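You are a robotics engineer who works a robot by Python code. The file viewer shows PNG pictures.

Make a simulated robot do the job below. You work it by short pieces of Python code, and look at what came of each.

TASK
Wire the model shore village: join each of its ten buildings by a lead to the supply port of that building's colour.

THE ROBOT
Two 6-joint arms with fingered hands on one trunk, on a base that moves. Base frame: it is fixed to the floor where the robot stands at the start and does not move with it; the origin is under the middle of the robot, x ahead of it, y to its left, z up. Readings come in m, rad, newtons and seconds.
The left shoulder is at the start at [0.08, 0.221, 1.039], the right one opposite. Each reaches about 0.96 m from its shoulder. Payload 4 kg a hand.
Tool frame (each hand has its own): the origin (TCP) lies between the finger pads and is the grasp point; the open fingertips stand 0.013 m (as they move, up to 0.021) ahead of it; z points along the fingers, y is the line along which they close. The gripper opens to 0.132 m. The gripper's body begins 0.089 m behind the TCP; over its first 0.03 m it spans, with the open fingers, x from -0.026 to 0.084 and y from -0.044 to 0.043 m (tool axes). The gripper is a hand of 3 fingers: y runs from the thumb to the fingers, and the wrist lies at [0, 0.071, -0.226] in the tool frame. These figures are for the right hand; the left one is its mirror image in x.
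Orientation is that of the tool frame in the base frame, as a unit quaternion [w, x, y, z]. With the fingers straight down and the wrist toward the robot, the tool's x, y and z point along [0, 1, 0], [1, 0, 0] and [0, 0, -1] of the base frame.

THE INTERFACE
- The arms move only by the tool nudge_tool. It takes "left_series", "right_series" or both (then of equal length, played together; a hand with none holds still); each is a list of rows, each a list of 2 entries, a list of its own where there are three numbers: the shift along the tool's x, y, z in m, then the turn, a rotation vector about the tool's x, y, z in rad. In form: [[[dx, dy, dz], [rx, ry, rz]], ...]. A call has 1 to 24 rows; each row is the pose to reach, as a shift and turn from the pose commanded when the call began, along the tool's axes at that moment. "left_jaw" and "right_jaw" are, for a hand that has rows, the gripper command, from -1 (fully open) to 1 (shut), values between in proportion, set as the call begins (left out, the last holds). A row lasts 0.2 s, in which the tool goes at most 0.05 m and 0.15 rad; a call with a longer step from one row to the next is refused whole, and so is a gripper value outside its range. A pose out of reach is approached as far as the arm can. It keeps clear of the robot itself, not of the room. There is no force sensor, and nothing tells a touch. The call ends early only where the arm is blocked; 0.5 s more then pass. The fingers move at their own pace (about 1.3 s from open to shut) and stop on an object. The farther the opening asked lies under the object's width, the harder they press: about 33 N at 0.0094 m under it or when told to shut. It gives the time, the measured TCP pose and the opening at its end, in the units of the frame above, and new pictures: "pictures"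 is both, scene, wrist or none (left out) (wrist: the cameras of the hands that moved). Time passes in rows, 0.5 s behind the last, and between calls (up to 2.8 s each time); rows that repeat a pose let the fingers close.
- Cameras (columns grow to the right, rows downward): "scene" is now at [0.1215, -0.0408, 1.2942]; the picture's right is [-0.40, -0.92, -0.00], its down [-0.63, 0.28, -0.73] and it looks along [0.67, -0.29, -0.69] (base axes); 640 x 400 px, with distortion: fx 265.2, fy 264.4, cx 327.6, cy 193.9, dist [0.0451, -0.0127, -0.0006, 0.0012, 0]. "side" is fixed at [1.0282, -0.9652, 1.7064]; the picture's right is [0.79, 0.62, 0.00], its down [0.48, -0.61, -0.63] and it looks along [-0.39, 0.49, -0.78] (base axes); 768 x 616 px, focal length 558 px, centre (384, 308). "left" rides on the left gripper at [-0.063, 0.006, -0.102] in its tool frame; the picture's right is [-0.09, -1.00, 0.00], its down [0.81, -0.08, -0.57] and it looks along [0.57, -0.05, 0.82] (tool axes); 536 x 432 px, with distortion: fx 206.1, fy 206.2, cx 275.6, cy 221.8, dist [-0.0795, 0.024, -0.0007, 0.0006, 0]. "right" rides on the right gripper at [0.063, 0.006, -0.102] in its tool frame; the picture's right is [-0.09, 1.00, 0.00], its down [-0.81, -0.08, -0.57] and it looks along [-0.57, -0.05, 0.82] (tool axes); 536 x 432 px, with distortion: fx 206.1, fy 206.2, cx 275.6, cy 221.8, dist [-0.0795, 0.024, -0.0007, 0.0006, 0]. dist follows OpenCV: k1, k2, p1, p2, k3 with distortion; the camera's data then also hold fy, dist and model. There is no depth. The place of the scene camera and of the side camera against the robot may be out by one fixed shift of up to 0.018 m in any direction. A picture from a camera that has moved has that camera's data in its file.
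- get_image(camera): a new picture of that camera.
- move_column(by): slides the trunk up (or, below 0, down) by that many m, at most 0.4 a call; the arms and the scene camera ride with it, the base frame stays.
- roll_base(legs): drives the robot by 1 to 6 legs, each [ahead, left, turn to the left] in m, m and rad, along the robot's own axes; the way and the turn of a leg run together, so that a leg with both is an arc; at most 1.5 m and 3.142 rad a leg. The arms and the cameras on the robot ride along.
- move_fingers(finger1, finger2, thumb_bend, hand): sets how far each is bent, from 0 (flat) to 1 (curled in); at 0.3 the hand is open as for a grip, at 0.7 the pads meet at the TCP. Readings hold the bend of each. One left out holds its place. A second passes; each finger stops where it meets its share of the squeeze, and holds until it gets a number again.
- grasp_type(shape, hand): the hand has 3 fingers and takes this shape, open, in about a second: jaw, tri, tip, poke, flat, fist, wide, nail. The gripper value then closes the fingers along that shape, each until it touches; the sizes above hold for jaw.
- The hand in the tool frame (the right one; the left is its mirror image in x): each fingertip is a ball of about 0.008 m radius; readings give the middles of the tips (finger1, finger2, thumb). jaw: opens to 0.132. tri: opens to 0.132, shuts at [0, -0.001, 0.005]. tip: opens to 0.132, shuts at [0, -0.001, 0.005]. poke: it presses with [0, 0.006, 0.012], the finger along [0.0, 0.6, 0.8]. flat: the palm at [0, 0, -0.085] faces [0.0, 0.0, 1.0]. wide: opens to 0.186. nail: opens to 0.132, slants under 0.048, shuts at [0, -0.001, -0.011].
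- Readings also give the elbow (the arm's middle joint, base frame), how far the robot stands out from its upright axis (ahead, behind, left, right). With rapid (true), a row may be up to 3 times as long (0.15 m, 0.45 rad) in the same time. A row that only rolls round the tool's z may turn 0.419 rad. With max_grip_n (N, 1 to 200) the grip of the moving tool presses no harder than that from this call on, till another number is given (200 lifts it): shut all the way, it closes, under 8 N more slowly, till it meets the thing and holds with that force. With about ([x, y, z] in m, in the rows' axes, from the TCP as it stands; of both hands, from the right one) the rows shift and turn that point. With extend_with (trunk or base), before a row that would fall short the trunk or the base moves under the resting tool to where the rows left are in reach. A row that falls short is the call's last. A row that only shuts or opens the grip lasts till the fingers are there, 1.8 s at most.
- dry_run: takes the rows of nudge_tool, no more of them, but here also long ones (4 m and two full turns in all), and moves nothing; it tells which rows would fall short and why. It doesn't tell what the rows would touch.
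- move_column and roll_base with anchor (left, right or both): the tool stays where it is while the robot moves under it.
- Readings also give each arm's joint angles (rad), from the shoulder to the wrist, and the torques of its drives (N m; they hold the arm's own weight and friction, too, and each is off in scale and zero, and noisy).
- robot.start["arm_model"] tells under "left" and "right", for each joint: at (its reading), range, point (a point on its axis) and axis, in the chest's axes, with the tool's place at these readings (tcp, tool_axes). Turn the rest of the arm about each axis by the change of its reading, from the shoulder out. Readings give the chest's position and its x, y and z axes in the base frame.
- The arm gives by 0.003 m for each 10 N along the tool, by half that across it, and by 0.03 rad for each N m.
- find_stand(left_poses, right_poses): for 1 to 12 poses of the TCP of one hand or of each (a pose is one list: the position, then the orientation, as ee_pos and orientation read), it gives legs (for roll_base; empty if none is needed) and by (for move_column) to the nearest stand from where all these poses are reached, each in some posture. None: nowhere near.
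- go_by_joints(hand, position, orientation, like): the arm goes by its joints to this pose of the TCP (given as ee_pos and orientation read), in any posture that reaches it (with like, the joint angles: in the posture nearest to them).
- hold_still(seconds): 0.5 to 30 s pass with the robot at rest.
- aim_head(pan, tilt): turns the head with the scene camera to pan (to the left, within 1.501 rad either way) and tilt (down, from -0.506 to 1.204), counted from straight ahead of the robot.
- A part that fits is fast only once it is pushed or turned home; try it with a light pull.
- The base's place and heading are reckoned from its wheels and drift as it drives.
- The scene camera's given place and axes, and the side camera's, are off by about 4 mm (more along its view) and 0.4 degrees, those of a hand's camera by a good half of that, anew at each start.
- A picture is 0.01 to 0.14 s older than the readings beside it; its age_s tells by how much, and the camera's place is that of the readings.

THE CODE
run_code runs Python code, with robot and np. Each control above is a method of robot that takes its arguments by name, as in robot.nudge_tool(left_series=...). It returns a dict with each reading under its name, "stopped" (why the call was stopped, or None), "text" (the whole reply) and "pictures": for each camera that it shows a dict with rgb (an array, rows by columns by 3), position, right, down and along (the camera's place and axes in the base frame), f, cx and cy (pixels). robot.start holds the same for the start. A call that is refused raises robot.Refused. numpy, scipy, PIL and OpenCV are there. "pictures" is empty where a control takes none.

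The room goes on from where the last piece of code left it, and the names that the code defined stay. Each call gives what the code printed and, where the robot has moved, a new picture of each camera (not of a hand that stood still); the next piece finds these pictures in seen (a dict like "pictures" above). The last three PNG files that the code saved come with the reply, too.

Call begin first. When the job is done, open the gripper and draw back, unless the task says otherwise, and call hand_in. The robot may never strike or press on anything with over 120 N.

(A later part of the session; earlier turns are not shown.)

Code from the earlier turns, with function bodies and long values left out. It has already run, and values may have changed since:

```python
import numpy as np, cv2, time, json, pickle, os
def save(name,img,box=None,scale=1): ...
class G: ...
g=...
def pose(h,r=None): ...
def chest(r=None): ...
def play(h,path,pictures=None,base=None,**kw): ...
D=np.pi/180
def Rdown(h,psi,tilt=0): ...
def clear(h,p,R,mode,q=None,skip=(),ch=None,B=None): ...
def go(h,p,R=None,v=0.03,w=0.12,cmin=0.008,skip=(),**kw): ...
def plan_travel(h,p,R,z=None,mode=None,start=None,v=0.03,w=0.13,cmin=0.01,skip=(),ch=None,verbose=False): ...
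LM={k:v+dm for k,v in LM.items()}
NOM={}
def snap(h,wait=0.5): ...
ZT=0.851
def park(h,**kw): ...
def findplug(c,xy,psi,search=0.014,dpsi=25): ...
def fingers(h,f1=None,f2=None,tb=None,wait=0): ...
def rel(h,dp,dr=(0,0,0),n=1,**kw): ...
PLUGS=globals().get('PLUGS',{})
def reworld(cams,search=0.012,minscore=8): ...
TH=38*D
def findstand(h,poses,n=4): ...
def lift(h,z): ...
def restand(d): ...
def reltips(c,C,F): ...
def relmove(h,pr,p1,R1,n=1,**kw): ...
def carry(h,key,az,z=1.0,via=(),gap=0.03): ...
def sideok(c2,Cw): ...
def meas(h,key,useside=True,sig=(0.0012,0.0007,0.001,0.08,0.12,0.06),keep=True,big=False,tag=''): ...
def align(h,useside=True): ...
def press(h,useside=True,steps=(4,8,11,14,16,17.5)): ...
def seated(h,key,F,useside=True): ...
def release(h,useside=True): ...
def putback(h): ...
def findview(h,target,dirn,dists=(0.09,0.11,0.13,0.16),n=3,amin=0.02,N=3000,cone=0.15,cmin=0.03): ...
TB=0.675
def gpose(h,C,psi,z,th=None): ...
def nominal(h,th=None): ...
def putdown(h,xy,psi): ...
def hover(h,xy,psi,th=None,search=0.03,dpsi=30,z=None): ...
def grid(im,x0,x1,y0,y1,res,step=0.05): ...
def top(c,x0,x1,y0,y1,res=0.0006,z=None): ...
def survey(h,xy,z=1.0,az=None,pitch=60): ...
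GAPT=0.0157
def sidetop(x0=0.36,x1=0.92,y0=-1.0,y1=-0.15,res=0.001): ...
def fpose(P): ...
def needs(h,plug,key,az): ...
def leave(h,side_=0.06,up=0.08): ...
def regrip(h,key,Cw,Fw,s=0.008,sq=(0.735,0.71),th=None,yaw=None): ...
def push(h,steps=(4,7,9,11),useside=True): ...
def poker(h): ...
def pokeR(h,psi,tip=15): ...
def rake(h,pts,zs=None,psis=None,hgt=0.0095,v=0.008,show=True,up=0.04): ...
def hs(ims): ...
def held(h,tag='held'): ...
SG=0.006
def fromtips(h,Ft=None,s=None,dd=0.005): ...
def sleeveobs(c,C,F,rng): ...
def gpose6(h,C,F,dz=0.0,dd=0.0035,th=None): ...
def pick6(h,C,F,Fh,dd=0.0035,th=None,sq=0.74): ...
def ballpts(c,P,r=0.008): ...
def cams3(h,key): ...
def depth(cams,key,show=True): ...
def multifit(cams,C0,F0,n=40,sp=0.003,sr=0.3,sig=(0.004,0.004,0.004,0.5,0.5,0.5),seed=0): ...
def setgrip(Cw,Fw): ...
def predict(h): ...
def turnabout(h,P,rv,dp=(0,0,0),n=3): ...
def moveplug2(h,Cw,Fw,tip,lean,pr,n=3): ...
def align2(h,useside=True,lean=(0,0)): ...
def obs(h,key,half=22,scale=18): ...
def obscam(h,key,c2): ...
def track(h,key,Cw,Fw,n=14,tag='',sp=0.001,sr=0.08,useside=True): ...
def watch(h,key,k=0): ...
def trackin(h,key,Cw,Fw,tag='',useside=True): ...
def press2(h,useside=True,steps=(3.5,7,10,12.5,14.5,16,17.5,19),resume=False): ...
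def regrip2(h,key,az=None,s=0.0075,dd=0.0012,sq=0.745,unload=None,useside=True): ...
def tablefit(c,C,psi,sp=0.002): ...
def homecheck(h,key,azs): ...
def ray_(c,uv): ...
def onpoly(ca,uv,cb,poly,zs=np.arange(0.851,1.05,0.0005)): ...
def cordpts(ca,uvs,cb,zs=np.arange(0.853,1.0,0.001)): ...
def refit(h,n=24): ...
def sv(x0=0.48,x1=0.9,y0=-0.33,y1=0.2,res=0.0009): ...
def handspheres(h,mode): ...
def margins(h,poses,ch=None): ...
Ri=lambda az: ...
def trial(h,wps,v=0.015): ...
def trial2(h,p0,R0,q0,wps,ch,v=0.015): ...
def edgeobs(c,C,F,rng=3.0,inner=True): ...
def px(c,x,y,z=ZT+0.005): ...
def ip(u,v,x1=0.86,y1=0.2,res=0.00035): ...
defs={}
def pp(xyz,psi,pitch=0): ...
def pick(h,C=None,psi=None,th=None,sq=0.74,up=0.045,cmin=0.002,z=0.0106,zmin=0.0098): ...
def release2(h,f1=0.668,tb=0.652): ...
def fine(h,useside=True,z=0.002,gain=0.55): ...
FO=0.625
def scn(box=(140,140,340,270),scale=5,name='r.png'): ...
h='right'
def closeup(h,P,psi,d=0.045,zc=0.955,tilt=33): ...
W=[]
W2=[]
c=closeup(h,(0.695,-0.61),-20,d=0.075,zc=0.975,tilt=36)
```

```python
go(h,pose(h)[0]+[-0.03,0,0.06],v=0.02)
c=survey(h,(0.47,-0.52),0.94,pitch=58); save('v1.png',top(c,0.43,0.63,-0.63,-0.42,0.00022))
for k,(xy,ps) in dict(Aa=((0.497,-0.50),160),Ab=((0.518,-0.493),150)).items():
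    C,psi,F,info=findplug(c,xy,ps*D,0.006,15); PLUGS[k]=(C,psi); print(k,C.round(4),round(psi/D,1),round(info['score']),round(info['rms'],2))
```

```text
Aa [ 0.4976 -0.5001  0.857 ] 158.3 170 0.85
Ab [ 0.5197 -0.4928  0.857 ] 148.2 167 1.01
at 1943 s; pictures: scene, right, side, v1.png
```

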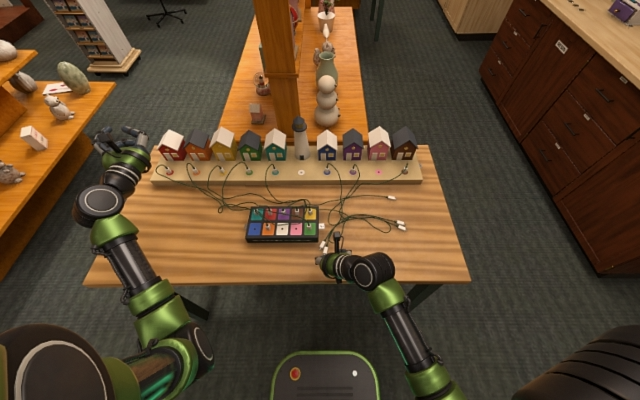

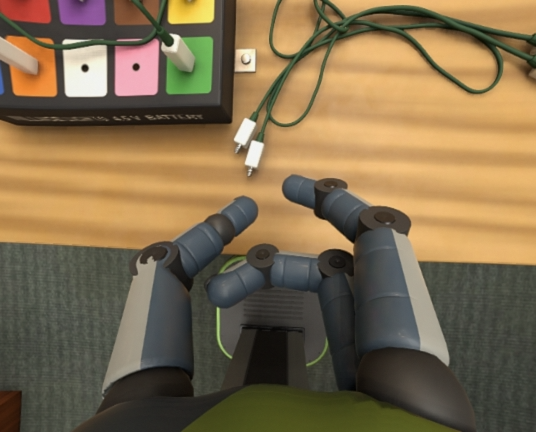

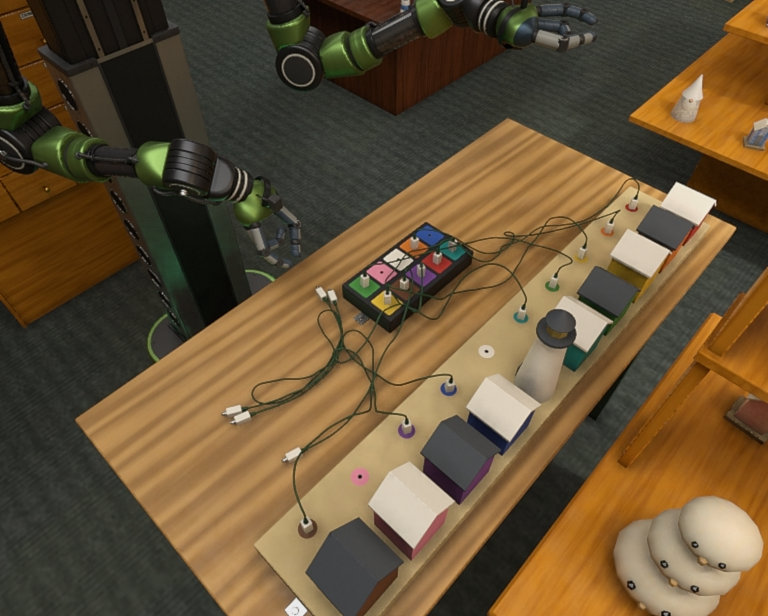

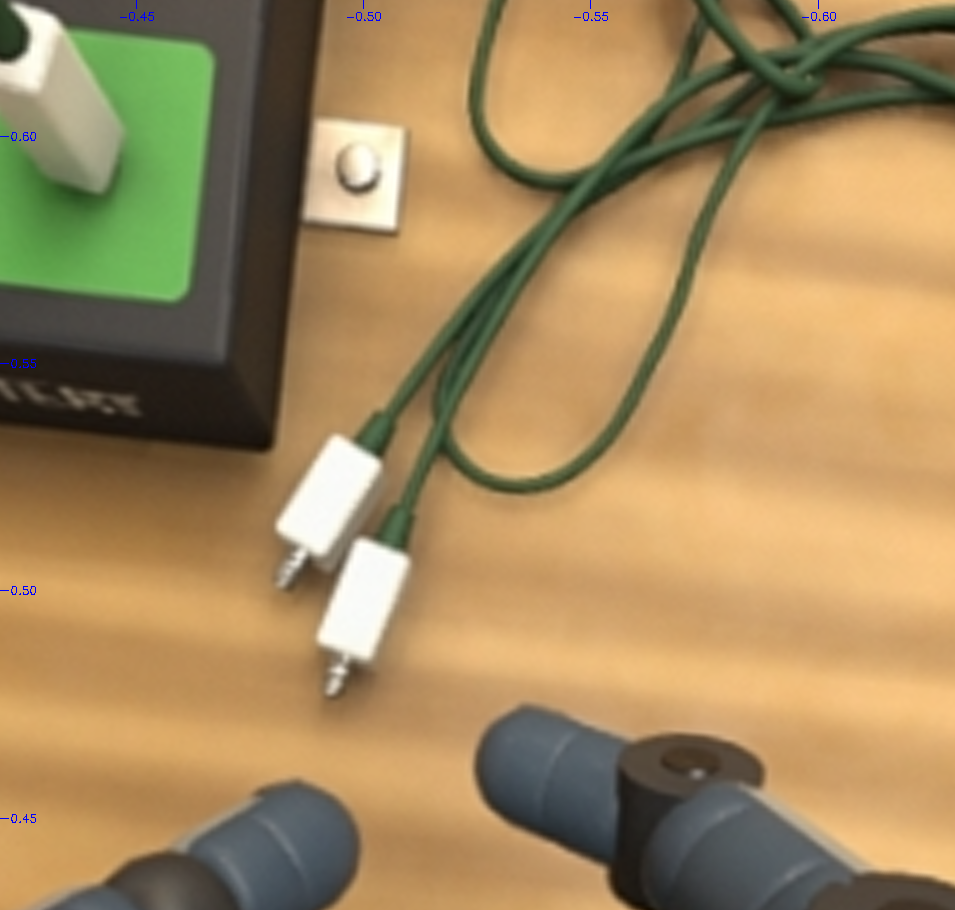

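```python
import inspect
src={}
for i in range(0,40):
    try: s=open(f'/workdir/lib{i}.py').read()
    except: continue
    import ast
    t=ast.parse(s)
    for n in t.body:
        if isinstance(n,ast.FunctionDef): src[n.name]=ast.get_source_segment(s,n)
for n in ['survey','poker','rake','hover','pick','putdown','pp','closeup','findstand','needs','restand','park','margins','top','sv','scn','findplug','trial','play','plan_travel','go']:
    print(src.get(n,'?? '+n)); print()
```

```text
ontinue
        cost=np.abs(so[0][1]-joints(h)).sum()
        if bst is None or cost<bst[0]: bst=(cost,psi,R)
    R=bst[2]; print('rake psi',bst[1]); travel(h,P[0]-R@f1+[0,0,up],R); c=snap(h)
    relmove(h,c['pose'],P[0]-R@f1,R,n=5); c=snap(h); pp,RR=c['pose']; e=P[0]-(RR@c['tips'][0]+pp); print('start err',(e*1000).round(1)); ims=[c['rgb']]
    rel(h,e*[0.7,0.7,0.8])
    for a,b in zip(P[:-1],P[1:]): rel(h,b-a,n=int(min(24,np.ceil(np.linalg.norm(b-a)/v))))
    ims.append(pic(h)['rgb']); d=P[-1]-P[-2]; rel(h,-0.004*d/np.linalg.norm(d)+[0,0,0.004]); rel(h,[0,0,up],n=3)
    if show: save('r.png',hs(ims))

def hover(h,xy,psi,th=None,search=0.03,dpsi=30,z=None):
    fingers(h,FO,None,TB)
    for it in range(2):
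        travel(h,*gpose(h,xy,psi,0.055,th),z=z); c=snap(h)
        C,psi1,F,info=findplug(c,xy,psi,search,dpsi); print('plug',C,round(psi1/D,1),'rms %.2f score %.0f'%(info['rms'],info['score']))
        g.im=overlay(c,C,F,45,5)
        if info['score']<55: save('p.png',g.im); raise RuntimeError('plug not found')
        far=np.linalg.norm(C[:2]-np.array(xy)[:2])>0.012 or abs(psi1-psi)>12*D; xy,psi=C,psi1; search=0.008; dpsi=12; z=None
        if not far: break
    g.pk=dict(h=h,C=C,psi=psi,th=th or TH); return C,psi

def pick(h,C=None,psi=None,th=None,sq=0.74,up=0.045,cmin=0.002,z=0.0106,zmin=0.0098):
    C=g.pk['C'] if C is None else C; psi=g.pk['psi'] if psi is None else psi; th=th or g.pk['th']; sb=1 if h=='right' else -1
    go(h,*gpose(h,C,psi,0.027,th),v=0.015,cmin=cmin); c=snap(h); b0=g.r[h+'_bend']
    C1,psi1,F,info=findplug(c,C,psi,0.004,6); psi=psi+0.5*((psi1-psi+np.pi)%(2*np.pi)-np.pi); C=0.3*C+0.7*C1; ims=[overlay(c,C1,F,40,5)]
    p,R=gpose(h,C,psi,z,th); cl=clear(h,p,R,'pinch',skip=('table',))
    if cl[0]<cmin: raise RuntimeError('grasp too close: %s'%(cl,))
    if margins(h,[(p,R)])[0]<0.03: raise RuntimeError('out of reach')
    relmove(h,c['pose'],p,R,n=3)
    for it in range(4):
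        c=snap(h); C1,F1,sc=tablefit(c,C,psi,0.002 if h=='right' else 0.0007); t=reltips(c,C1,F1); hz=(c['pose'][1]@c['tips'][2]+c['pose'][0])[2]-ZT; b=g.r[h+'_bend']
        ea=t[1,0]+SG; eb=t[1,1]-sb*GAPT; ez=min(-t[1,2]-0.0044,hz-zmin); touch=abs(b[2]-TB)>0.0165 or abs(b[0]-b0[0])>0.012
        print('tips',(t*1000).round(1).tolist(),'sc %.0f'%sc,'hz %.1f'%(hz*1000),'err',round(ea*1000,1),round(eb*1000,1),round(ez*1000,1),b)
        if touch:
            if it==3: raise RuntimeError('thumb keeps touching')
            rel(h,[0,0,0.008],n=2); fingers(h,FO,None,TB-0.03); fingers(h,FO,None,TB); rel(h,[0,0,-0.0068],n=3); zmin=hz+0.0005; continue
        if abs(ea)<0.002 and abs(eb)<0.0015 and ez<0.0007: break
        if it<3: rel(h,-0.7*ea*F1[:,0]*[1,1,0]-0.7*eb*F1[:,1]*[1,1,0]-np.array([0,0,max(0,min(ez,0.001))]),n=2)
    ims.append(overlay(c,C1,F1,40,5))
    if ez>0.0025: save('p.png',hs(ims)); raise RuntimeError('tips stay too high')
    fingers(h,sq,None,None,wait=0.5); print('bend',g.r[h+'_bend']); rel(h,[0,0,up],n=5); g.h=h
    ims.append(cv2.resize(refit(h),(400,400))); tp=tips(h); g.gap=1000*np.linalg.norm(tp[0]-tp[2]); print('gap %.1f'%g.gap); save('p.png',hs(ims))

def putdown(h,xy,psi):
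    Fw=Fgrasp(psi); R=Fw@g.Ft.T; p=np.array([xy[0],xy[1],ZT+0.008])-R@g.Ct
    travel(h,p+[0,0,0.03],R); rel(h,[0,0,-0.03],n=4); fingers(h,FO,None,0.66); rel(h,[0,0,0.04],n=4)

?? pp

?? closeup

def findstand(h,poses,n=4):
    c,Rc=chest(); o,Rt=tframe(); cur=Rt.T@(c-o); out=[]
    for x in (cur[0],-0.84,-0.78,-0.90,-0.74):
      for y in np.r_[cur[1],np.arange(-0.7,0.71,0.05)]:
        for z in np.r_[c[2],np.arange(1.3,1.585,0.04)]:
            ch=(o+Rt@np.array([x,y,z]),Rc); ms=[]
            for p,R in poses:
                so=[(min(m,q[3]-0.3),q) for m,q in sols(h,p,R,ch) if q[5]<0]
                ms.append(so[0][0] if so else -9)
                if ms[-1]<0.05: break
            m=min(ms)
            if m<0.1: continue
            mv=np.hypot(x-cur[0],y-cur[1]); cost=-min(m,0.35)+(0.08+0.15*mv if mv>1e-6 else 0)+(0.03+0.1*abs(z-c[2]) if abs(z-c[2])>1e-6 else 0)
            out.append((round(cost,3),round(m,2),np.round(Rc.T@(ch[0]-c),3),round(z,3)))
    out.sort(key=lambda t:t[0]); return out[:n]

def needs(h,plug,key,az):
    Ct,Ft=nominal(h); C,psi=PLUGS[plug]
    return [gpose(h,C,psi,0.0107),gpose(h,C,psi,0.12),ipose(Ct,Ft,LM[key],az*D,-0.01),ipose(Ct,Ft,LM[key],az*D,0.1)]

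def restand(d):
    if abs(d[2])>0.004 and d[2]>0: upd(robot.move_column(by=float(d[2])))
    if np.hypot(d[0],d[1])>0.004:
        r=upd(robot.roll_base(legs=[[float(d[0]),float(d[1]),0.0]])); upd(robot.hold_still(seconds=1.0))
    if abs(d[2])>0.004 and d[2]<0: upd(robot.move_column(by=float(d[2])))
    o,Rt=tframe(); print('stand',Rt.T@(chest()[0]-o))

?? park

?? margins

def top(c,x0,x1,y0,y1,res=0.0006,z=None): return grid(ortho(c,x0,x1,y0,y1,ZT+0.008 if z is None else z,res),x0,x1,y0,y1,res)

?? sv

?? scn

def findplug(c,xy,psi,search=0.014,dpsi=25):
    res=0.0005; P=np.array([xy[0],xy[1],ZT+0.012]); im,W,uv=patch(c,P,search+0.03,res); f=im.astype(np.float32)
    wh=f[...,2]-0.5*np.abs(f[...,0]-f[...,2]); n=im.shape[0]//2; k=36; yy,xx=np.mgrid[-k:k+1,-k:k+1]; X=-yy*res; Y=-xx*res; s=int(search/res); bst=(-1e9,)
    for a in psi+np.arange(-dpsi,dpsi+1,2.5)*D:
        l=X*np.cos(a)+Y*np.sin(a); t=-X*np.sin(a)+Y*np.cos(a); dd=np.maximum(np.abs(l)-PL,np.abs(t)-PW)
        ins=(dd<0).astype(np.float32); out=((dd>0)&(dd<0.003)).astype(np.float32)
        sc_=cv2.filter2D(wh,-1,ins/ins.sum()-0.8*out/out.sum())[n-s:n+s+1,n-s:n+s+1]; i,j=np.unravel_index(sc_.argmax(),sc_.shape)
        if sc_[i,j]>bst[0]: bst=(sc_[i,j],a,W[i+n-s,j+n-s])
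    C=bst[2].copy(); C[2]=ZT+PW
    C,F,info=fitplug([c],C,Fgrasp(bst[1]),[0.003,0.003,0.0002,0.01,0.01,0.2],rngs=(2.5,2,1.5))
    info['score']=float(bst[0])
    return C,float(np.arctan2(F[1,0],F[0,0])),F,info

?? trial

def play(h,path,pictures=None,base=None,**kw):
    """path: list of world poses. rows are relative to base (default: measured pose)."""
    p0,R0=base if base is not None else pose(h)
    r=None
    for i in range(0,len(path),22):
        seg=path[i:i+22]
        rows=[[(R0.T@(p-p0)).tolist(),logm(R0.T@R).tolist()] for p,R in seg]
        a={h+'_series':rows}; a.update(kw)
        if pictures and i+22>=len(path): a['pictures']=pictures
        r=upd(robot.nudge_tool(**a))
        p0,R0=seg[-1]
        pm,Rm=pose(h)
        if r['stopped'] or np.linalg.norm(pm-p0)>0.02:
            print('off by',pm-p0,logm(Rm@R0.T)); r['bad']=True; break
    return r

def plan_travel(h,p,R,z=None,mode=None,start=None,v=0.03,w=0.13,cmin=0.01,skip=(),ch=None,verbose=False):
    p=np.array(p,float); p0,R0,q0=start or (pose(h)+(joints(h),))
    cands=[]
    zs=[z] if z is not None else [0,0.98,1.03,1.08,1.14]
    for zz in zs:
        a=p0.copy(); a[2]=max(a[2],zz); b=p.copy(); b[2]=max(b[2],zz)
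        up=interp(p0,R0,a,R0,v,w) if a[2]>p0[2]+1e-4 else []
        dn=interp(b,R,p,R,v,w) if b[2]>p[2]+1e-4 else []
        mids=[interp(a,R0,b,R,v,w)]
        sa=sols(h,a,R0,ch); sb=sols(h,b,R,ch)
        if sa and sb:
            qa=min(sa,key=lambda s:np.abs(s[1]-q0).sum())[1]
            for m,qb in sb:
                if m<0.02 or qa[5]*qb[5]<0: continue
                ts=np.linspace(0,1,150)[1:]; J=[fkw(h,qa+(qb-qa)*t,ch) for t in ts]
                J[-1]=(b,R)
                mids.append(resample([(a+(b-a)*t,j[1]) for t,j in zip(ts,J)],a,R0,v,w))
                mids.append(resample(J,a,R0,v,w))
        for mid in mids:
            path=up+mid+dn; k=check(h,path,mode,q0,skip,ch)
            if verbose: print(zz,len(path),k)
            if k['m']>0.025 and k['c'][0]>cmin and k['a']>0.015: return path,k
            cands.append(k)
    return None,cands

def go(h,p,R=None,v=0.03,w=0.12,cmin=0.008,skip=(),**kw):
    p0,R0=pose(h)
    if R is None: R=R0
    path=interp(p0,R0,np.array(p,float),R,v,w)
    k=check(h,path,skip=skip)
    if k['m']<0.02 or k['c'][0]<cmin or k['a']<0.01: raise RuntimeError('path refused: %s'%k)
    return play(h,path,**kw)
at 1943 s; pictures: none, as the robot has not moved
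```

```python
for n in ['survey','poker','rake']: print(src.get(n)); print()
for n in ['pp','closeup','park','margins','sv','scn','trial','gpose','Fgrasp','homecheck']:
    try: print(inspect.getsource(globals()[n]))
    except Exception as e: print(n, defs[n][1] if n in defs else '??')
c=snap('right')
save('v1.png',top(c,0.44,0.66,-0.64,-0.42,0.0003))
print(PLUGS, pose('right'))
```

```text
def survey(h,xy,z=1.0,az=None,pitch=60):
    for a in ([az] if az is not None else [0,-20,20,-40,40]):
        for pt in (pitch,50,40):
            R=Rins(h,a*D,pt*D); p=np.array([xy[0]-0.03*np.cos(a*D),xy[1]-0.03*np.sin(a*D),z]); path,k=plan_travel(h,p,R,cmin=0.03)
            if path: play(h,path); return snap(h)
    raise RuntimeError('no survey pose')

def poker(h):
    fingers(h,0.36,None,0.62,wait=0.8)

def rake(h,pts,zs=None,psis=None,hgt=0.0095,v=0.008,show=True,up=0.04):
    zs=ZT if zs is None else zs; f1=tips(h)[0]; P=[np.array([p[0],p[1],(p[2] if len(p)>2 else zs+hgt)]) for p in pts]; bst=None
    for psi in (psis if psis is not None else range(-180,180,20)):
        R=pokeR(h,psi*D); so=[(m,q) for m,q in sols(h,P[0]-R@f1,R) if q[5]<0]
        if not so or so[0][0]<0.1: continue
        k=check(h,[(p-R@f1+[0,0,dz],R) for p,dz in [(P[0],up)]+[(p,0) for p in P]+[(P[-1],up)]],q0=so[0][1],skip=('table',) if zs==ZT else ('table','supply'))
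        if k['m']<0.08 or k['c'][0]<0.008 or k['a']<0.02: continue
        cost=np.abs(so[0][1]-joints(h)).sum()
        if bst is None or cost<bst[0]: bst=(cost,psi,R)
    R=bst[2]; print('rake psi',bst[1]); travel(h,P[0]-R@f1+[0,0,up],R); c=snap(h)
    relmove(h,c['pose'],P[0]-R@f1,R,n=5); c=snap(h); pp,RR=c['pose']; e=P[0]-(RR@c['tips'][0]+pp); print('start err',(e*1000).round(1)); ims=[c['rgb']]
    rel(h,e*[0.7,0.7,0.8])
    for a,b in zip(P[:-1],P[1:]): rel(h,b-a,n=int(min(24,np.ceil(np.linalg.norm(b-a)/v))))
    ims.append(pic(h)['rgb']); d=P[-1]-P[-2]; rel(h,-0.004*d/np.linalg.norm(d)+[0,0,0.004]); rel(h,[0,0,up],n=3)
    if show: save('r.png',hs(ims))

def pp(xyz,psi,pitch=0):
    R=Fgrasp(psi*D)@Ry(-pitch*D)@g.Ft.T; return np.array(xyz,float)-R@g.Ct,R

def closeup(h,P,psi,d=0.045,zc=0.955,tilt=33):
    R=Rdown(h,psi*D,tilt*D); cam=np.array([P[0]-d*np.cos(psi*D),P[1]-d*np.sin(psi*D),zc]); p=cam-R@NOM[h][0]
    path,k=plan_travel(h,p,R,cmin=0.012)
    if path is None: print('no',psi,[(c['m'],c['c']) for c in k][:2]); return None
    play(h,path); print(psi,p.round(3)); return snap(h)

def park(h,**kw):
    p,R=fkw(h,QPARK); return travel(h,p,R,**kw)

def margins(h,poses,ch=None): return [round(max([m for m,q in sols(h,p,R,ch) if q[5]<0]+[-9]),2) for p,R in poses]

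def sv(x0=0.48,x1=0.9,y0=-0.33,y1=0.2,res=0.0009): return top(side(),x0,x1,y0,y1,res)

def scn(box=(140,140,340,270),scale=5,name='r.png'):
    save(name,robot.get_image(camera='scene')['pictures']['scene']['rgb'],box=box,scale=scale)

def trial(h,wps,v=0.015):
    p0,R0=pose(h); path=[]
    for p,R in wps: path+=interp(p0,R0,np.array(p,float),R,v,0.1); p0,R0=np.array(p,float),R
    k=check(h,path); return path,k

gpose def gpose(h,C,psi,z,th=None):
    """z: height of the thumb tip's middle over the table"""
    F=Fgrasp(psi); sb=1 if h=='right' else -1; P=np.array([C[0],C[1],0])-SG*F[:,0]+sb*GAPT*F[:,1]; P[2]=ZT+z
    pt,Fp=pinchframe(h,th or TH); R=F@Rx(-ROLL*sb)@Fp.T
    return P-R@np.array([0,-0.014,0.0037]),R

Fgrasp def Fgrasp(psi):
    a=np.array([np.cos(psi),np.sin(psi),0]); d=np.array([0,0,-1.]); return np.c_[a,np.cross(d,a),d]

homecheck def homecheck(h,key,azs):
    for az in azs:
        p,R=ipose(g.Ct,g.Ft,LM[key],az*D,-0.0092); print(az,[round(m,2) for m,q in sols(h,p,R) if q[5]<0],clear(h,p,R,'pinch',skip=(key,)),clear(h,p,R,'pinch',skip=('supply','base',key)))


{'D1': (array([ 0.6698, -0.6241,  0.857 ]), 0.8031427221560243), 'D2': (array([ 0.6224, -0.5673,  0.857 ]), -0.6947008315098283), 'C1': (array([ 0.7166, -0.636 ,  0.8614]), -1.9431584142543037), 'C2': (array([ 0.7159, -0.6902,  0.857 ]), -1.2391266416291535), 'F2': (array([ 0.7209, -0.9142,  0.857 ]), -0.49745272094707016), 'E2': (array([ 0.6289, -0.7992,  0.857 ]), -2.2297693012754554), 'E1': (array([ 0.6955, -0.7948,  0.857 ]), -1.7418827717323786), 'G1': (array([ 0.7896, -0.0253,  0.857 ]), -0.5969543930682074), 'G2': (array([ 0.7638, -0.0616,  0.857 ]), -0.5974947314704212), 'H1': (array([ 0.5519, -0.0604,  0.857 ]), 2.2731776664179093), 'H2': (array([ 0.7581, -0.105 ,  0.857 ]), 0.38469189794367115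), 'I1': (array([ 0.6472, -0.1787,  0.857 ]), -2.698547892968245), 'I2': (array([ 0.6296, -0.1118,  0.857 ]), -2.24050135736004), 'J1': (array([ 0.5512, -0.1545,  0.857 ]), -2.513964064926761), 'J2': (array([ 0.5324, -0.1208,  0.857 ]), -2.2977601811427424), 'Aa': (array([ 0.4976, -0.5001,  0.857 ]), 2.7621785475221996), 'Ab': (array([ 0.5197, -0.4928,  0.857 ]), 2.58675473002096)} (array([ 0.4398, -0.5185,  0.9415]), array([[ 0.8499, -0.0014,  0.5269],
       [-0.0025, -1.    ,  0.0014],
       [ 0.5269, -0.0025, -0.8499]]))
at 1944 s; pictures: scene, side, v1.png
```

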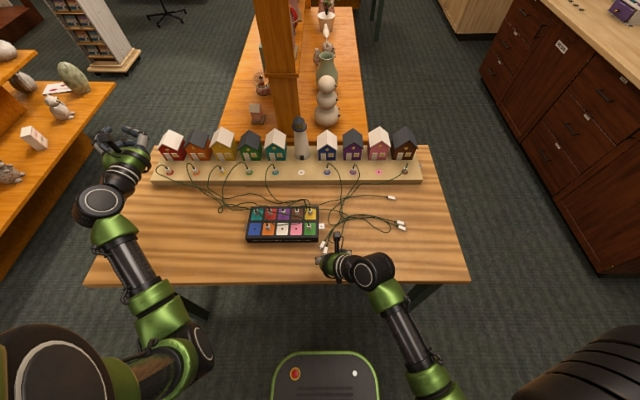

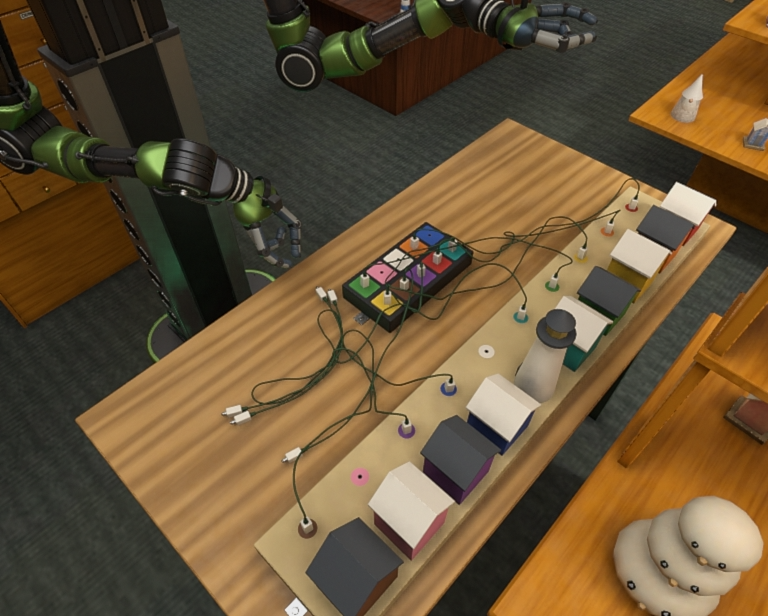

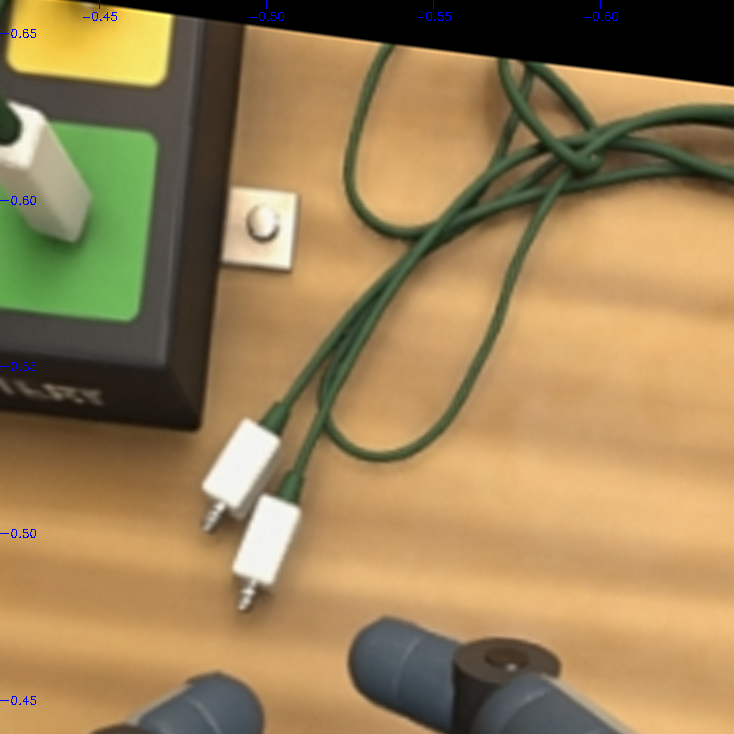

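```python
h='right'
poker(h)
rake(h,[(0.487,-0.478),(0.487,-0.51),(0.492,-0.535)],v=0.005)
c=survey(h,(0.47,-0.53),0.945,az=0,pitch=58)
save('v1.png',top(c,0.44,0.66,-0.64,-0.42,0.0003))
```

```text
rake psi 160
start err [-0.2  0.8  1.3]
at 1958 s; pictures: scene, right, side, r.png, v1.png
```

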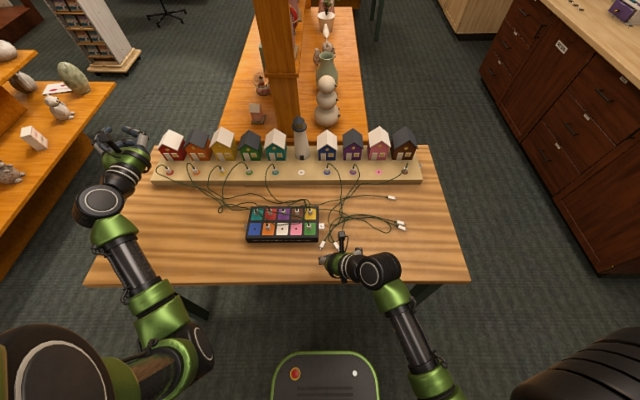

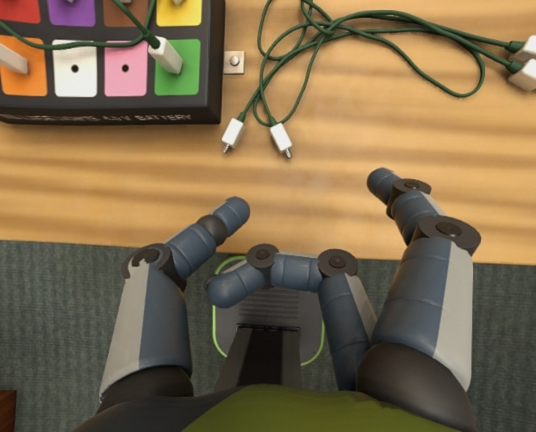

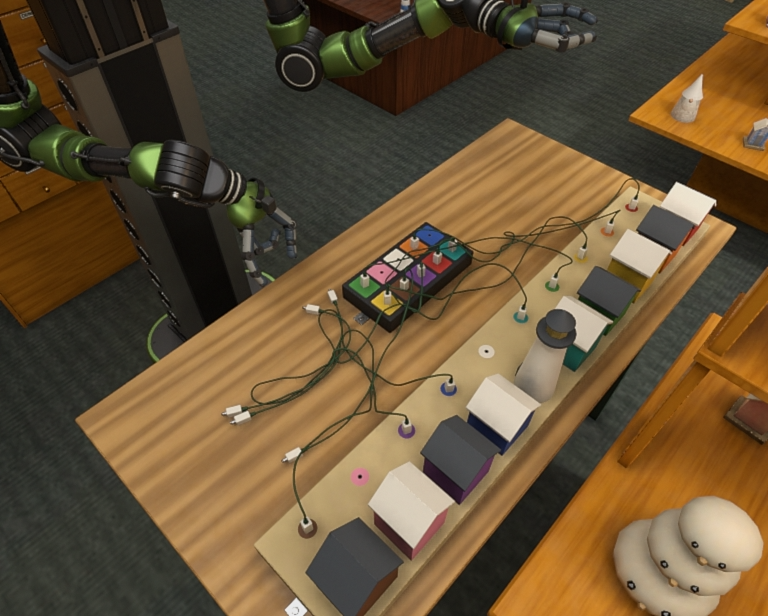

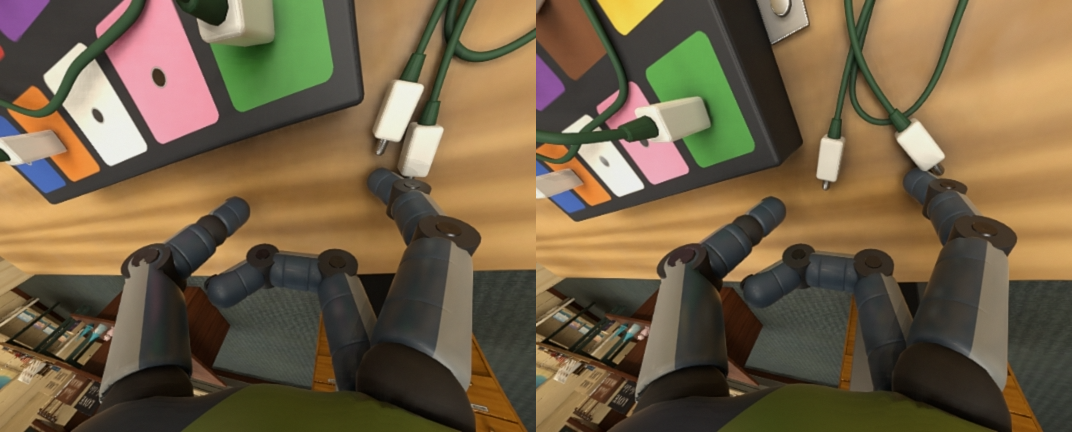

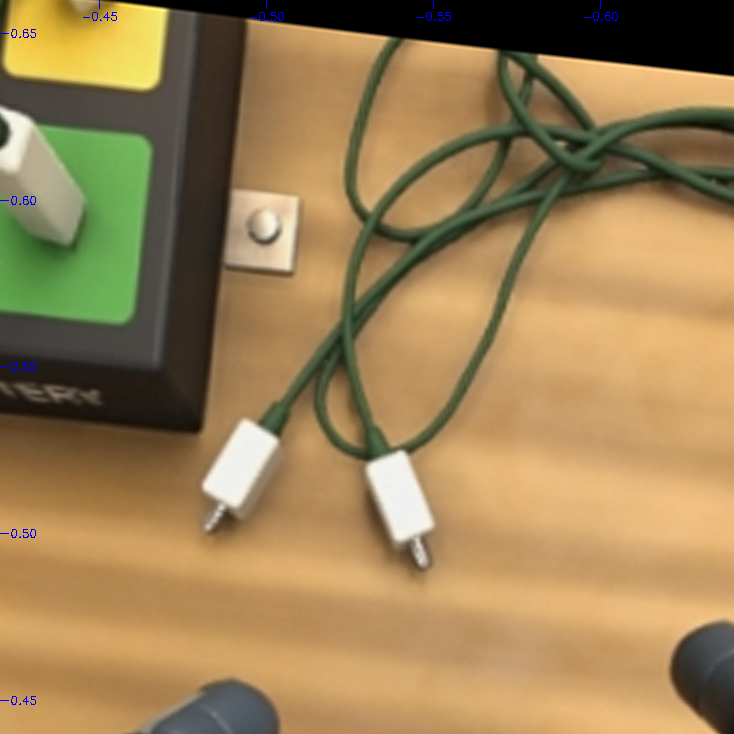

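```python
PLUGS['Aa']=findplug(c,(0.511,-0.54),-160*D,0.01,20)[:2]; print(PLUGS['Aa'][0],PLUGS['Aa'][1]/D,SG,GAPT)
PLUGS['Ab']=findplug(c,(0.52,-0.493),148*D,0.006,10)[:2]; print(PLUGS['Ab'][0],PLUGS['Ab'][1]/D)
for az in (-4,-15):
    print(az,margins('left',needs('left','Aa','Spink',az)))
    print(findstand('left',needs('left','Aa','Spink',az),5))
print(chest(), src['ipose'], src['Rins'])
```

```text
[ 0.5106 -0.54    0.857 ] -158.57531111979205 0.006 0.0157
[ 0.5198 -0.4926  0.857 ] 148.13694907547193
-4 [0.17, -0.06, 0.88, 0.53]
[(-0.203, 0.36, array([ 0.001, -0.209,  0.061]), 1.54), (-0.198, 0.42, array([ 0.03 , -0.209,  0.101]), 1.58), (-0.198, 0.34, array([ 0.03 , -0.159,  0.101]), 1.58), (-0.197, 0.41, array([ 0.07 , -0.209,  0.101]), 1.58), (-0.195, 0.35, array([ 0.001, -0.259,  0.061]), 1.54)]
-15 [0.17, -0.06, 0.9, 0.56]
[(-0.203, 0.36, array([ 0.001, -0.209,  0.061]), 1.54), (-0.198, 0.42, array([ 0.03 , -0.209,  0.101]), 1.58), (-0.198, 0.34, array([ 0.03 , -0.159,  0.101]), 1.58), (-0.197, 0.41, array([ 0.07 , -0.209,  0.101]), 1.58), (-0.195, 0.35, array([ 0.001, -0.259,  0.061]), 1.54)]
(array([ 0.02  , -0.4398,  1.4793]), array([[ 0.9938,  0.1111,  0.0013],
       [-0.1111,  0.9938,  0.0004],
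       [-0.0013, -0.0006,  1.    ]])) def ipose(Ct,Ft,hole,psi,gap):
    Fw=Finsert(psi); R=Fw@Ft.T; return np.array(hole)+[0,0,gap+PL+PIN]-R@Ct,R def Rins(h,psi,tilt=0):
    """hand level, fingers along azimuth psi, camera on top, dipped by tilt"""
    f=np.array([np.cos(psi),np.sin(psi),0]); up=np.array([0,0,1.])
    z=np.cos(tilt)*f-np.sin(tilt)*up; u=np.sin(tilt)*f+np.cos(tilt)*up
    x=u if h=='right' else -u
    return np.c_[x,np.cross(z,x),z]
at 1958 s; pictures: none, as the robot has not moved
```

```python
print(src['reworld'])
park('right')
restand([0.0,-0.2,0.06])
c=survey('right',(0.60,-0.50),1.02,az=None,pitch=58)
reworld([c],0.014); reworld([c],0.004)
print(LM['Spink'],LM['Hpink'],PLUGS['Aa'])
```

```text
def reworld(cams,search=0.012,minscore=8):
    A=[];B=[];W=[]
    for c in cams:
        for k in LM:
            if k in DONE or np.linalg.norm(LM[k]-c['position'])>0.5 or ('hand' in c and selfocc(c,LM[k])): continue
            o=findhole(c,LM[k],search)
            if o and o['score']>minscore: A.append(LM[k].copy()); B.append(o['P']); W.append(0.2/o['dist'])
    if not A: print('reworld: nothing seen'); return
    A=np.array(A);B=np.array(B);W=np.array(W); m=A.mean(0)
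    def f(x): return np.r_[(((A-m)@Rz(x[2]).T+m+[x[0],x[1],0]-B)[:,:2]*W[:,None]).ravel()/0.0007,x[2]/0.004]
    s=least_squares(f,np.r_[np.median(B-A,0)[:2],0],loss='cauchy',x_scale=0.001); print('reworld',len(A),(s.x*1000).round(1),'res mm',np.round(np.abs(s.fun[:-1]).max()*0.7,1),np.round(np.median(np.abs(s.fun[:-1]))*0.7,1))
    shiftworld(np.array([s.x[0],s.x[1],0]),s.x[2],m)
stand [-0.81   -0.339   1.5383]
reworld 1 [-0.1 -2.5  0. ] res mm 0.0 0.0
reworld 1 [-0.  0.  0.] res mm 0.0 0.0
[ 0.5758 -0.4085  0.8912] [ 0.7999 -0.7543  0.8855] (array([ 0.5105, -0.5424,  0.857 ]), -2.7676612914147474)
at 1975 s; pictures: scene, right, left, side
```

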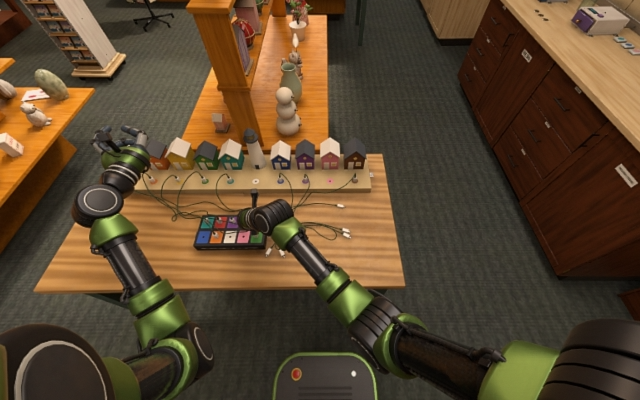

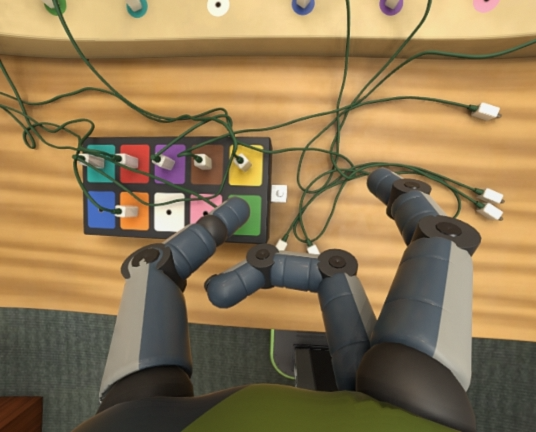

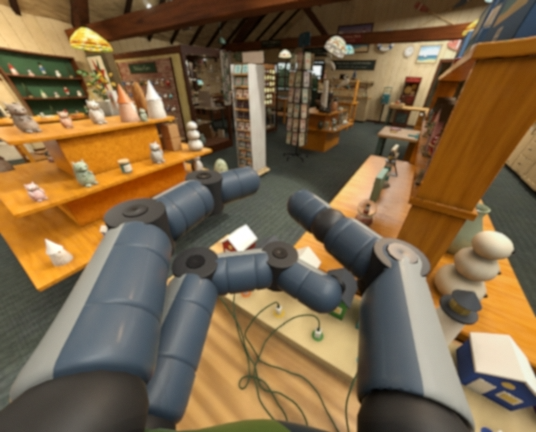

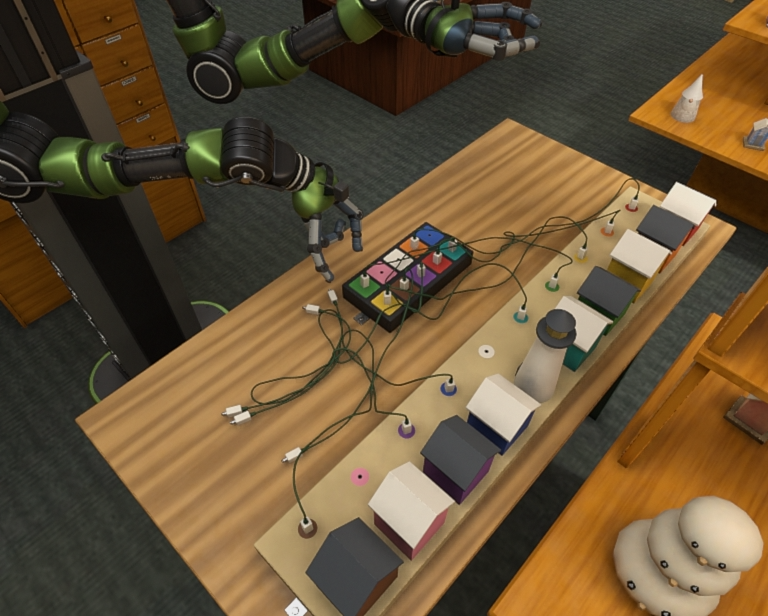

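```python
c1=survey('right',(0.50,-0.42),1.0,az=0,pitch=58)
c2=survey('right',(0.68,-0.62),1.02,az=0,pitch=58)
reworld([c1,c2],0.01); reworld([c1,c2],0.004)
print(LM['Spink'],LM['Hpink'],PLUGS['Aa'])
print(findplug(c1,*PLUGS['Aa'],0.008,8)[:2])
save('v1.png',hs([c1['rgb'],c2['rgb']]))
```

```text
reworld 6 [-0.2  0.4 -3.8] res mm 0.7 0.2
reworld 6 [-0.  -0.  -0.7] res mm 0.7 0.2
[ 0.5756 -0.4078  0.8912] [ 0.7981 -0.7546  0.8855] (array([ 0.5096, -0.5414,  0.857 ]), -2.77216986962902)
(array([ 0.5113, -0.5411,  0.857 ]), -2.7548621586291553)
at 1980 s; pictures: scene, right, side, v1.png
```

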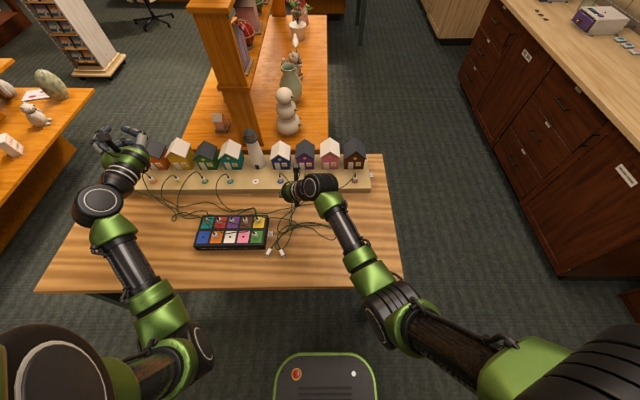

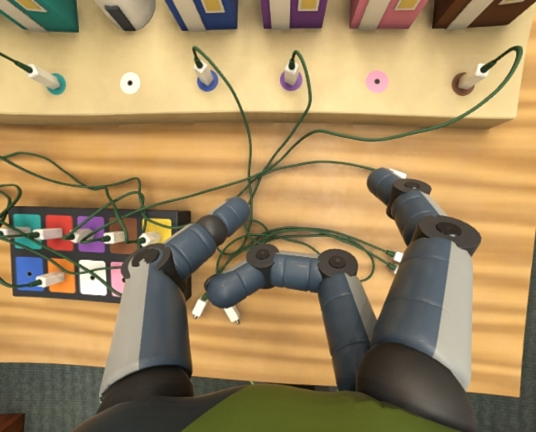

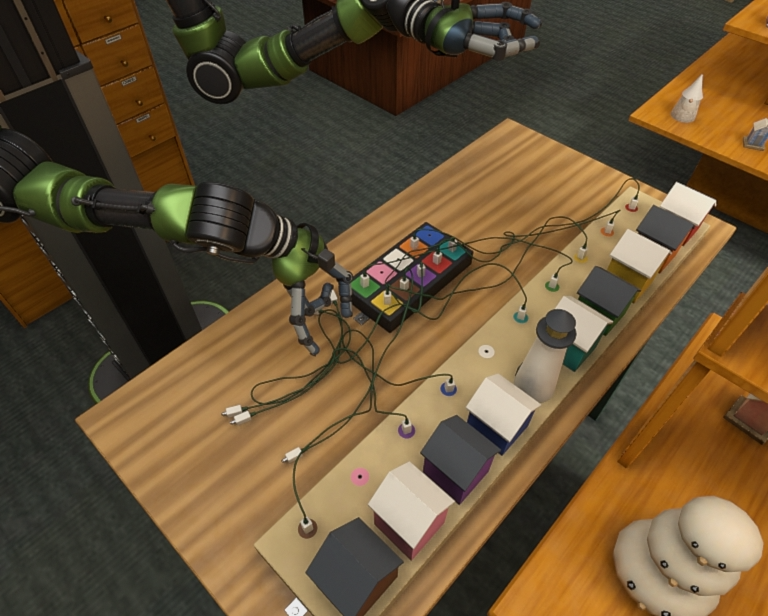

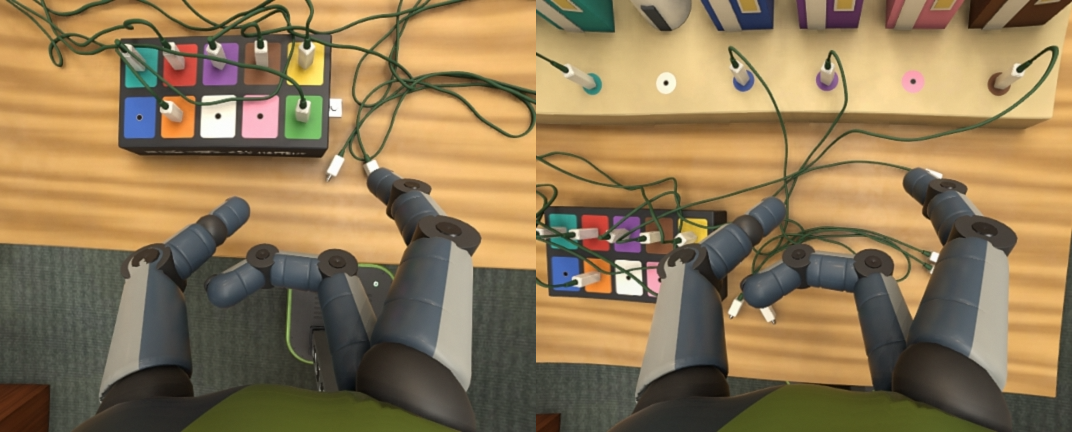

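```python
fingers('right',FO,None,TB)
park('right'); h='left'
print(margins(h,needs(h,'Aa','Spink',-8)))
hover(h,*PLUGS['Aa'],search=0.008,dpsi=10); save('p.png',g.im)
```

```text
[0.6, 0.34, 0.79, 0.73]
plug [ 0.5109 -0.5413  0.857 ] -158.2 rms 0.79 score 124
at 1993 s; pictures: scene, right, left, side, p.png
```

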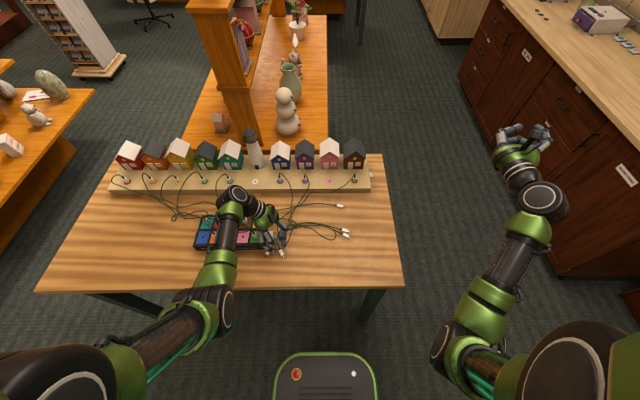

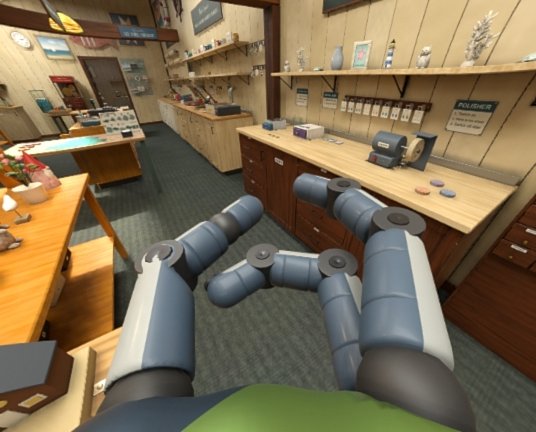

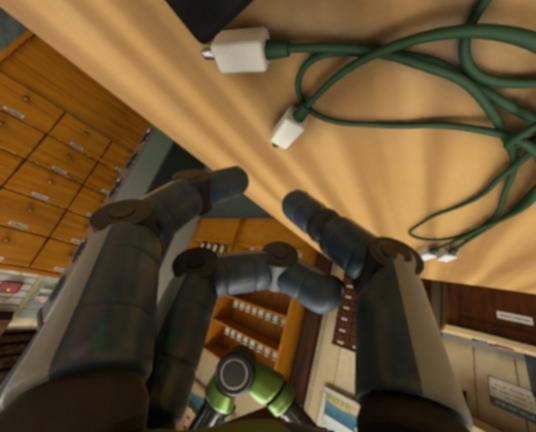

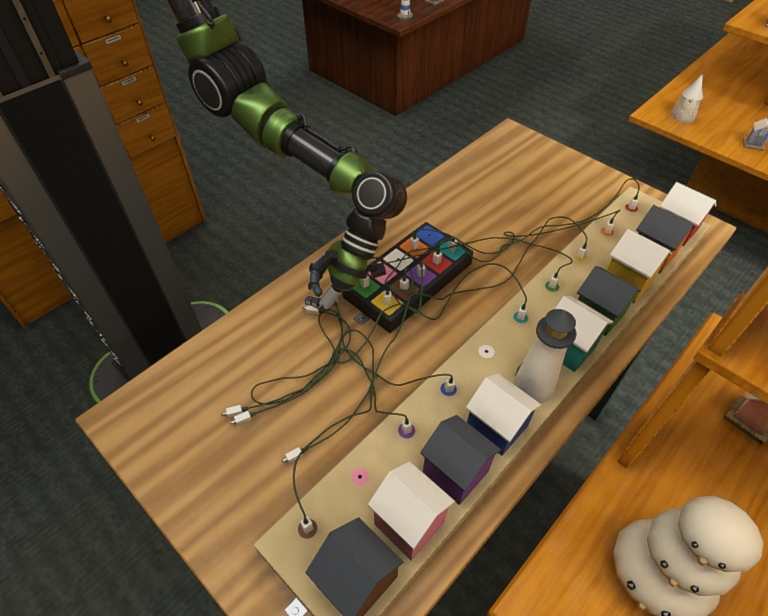

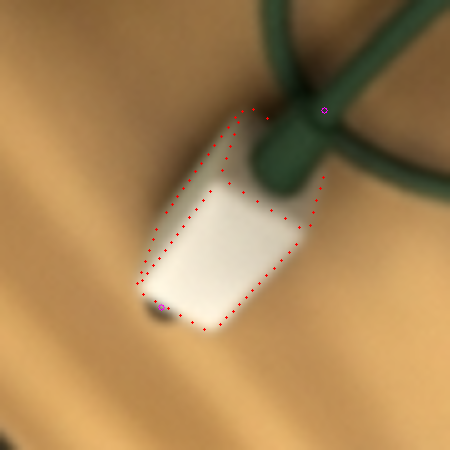

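```python
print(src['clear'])
for th in (TH,TH*1.2,TH*0.8):
    p,R=gpose(h,g.pk['C'],g.pk['psi'],0.0106,th); print(th,clear(h,p,R,'pinch',skip=('table',)),p+R@NOM[h][0],R[:,2],margins(h,[(p,R)]))
```

```text
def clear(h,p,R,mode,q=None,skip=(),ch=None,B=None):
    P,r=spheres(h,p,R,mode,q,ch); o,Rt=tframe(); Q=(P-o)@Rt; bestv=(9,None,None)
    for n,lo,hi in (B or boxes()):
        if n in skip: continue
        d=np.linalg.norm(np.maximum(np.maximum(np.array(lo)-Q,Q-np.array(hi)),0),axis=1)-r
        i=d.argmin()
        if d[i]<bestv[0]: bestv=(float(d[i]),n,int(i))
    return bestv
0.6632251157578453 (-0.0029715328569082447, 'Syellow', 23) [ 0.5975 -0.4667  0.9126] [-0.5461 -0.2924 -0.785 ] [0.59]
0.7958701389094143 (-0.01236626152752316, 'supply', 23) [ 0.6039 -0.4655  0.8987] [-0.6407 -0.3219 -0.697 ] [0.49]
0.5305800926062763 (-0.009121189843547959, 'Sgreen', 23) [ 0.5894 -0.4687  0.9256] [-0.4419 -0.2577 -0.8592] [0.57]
at 1993 s; pictures: none, as the robot has not moved
```

```python
rel(h,[0,0,0.05],n=4)
park('left')
poker('right')
rake('right',[(0.513,-0.521),(0.513,-0.56),(0.511,-0.59)],v=0.005)
c=survey('right',(0.47,-0.57),0.945,az=0,pitch=58)
save('v1.png',top(c,0.44,0.66,-0.68,-0.46,0.0003))
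```

```text
rake psi -180
start err [-3.  -0.5  0.2]
at 2020 s; pictures: scene, right, left, side, r.png, v1.png
```

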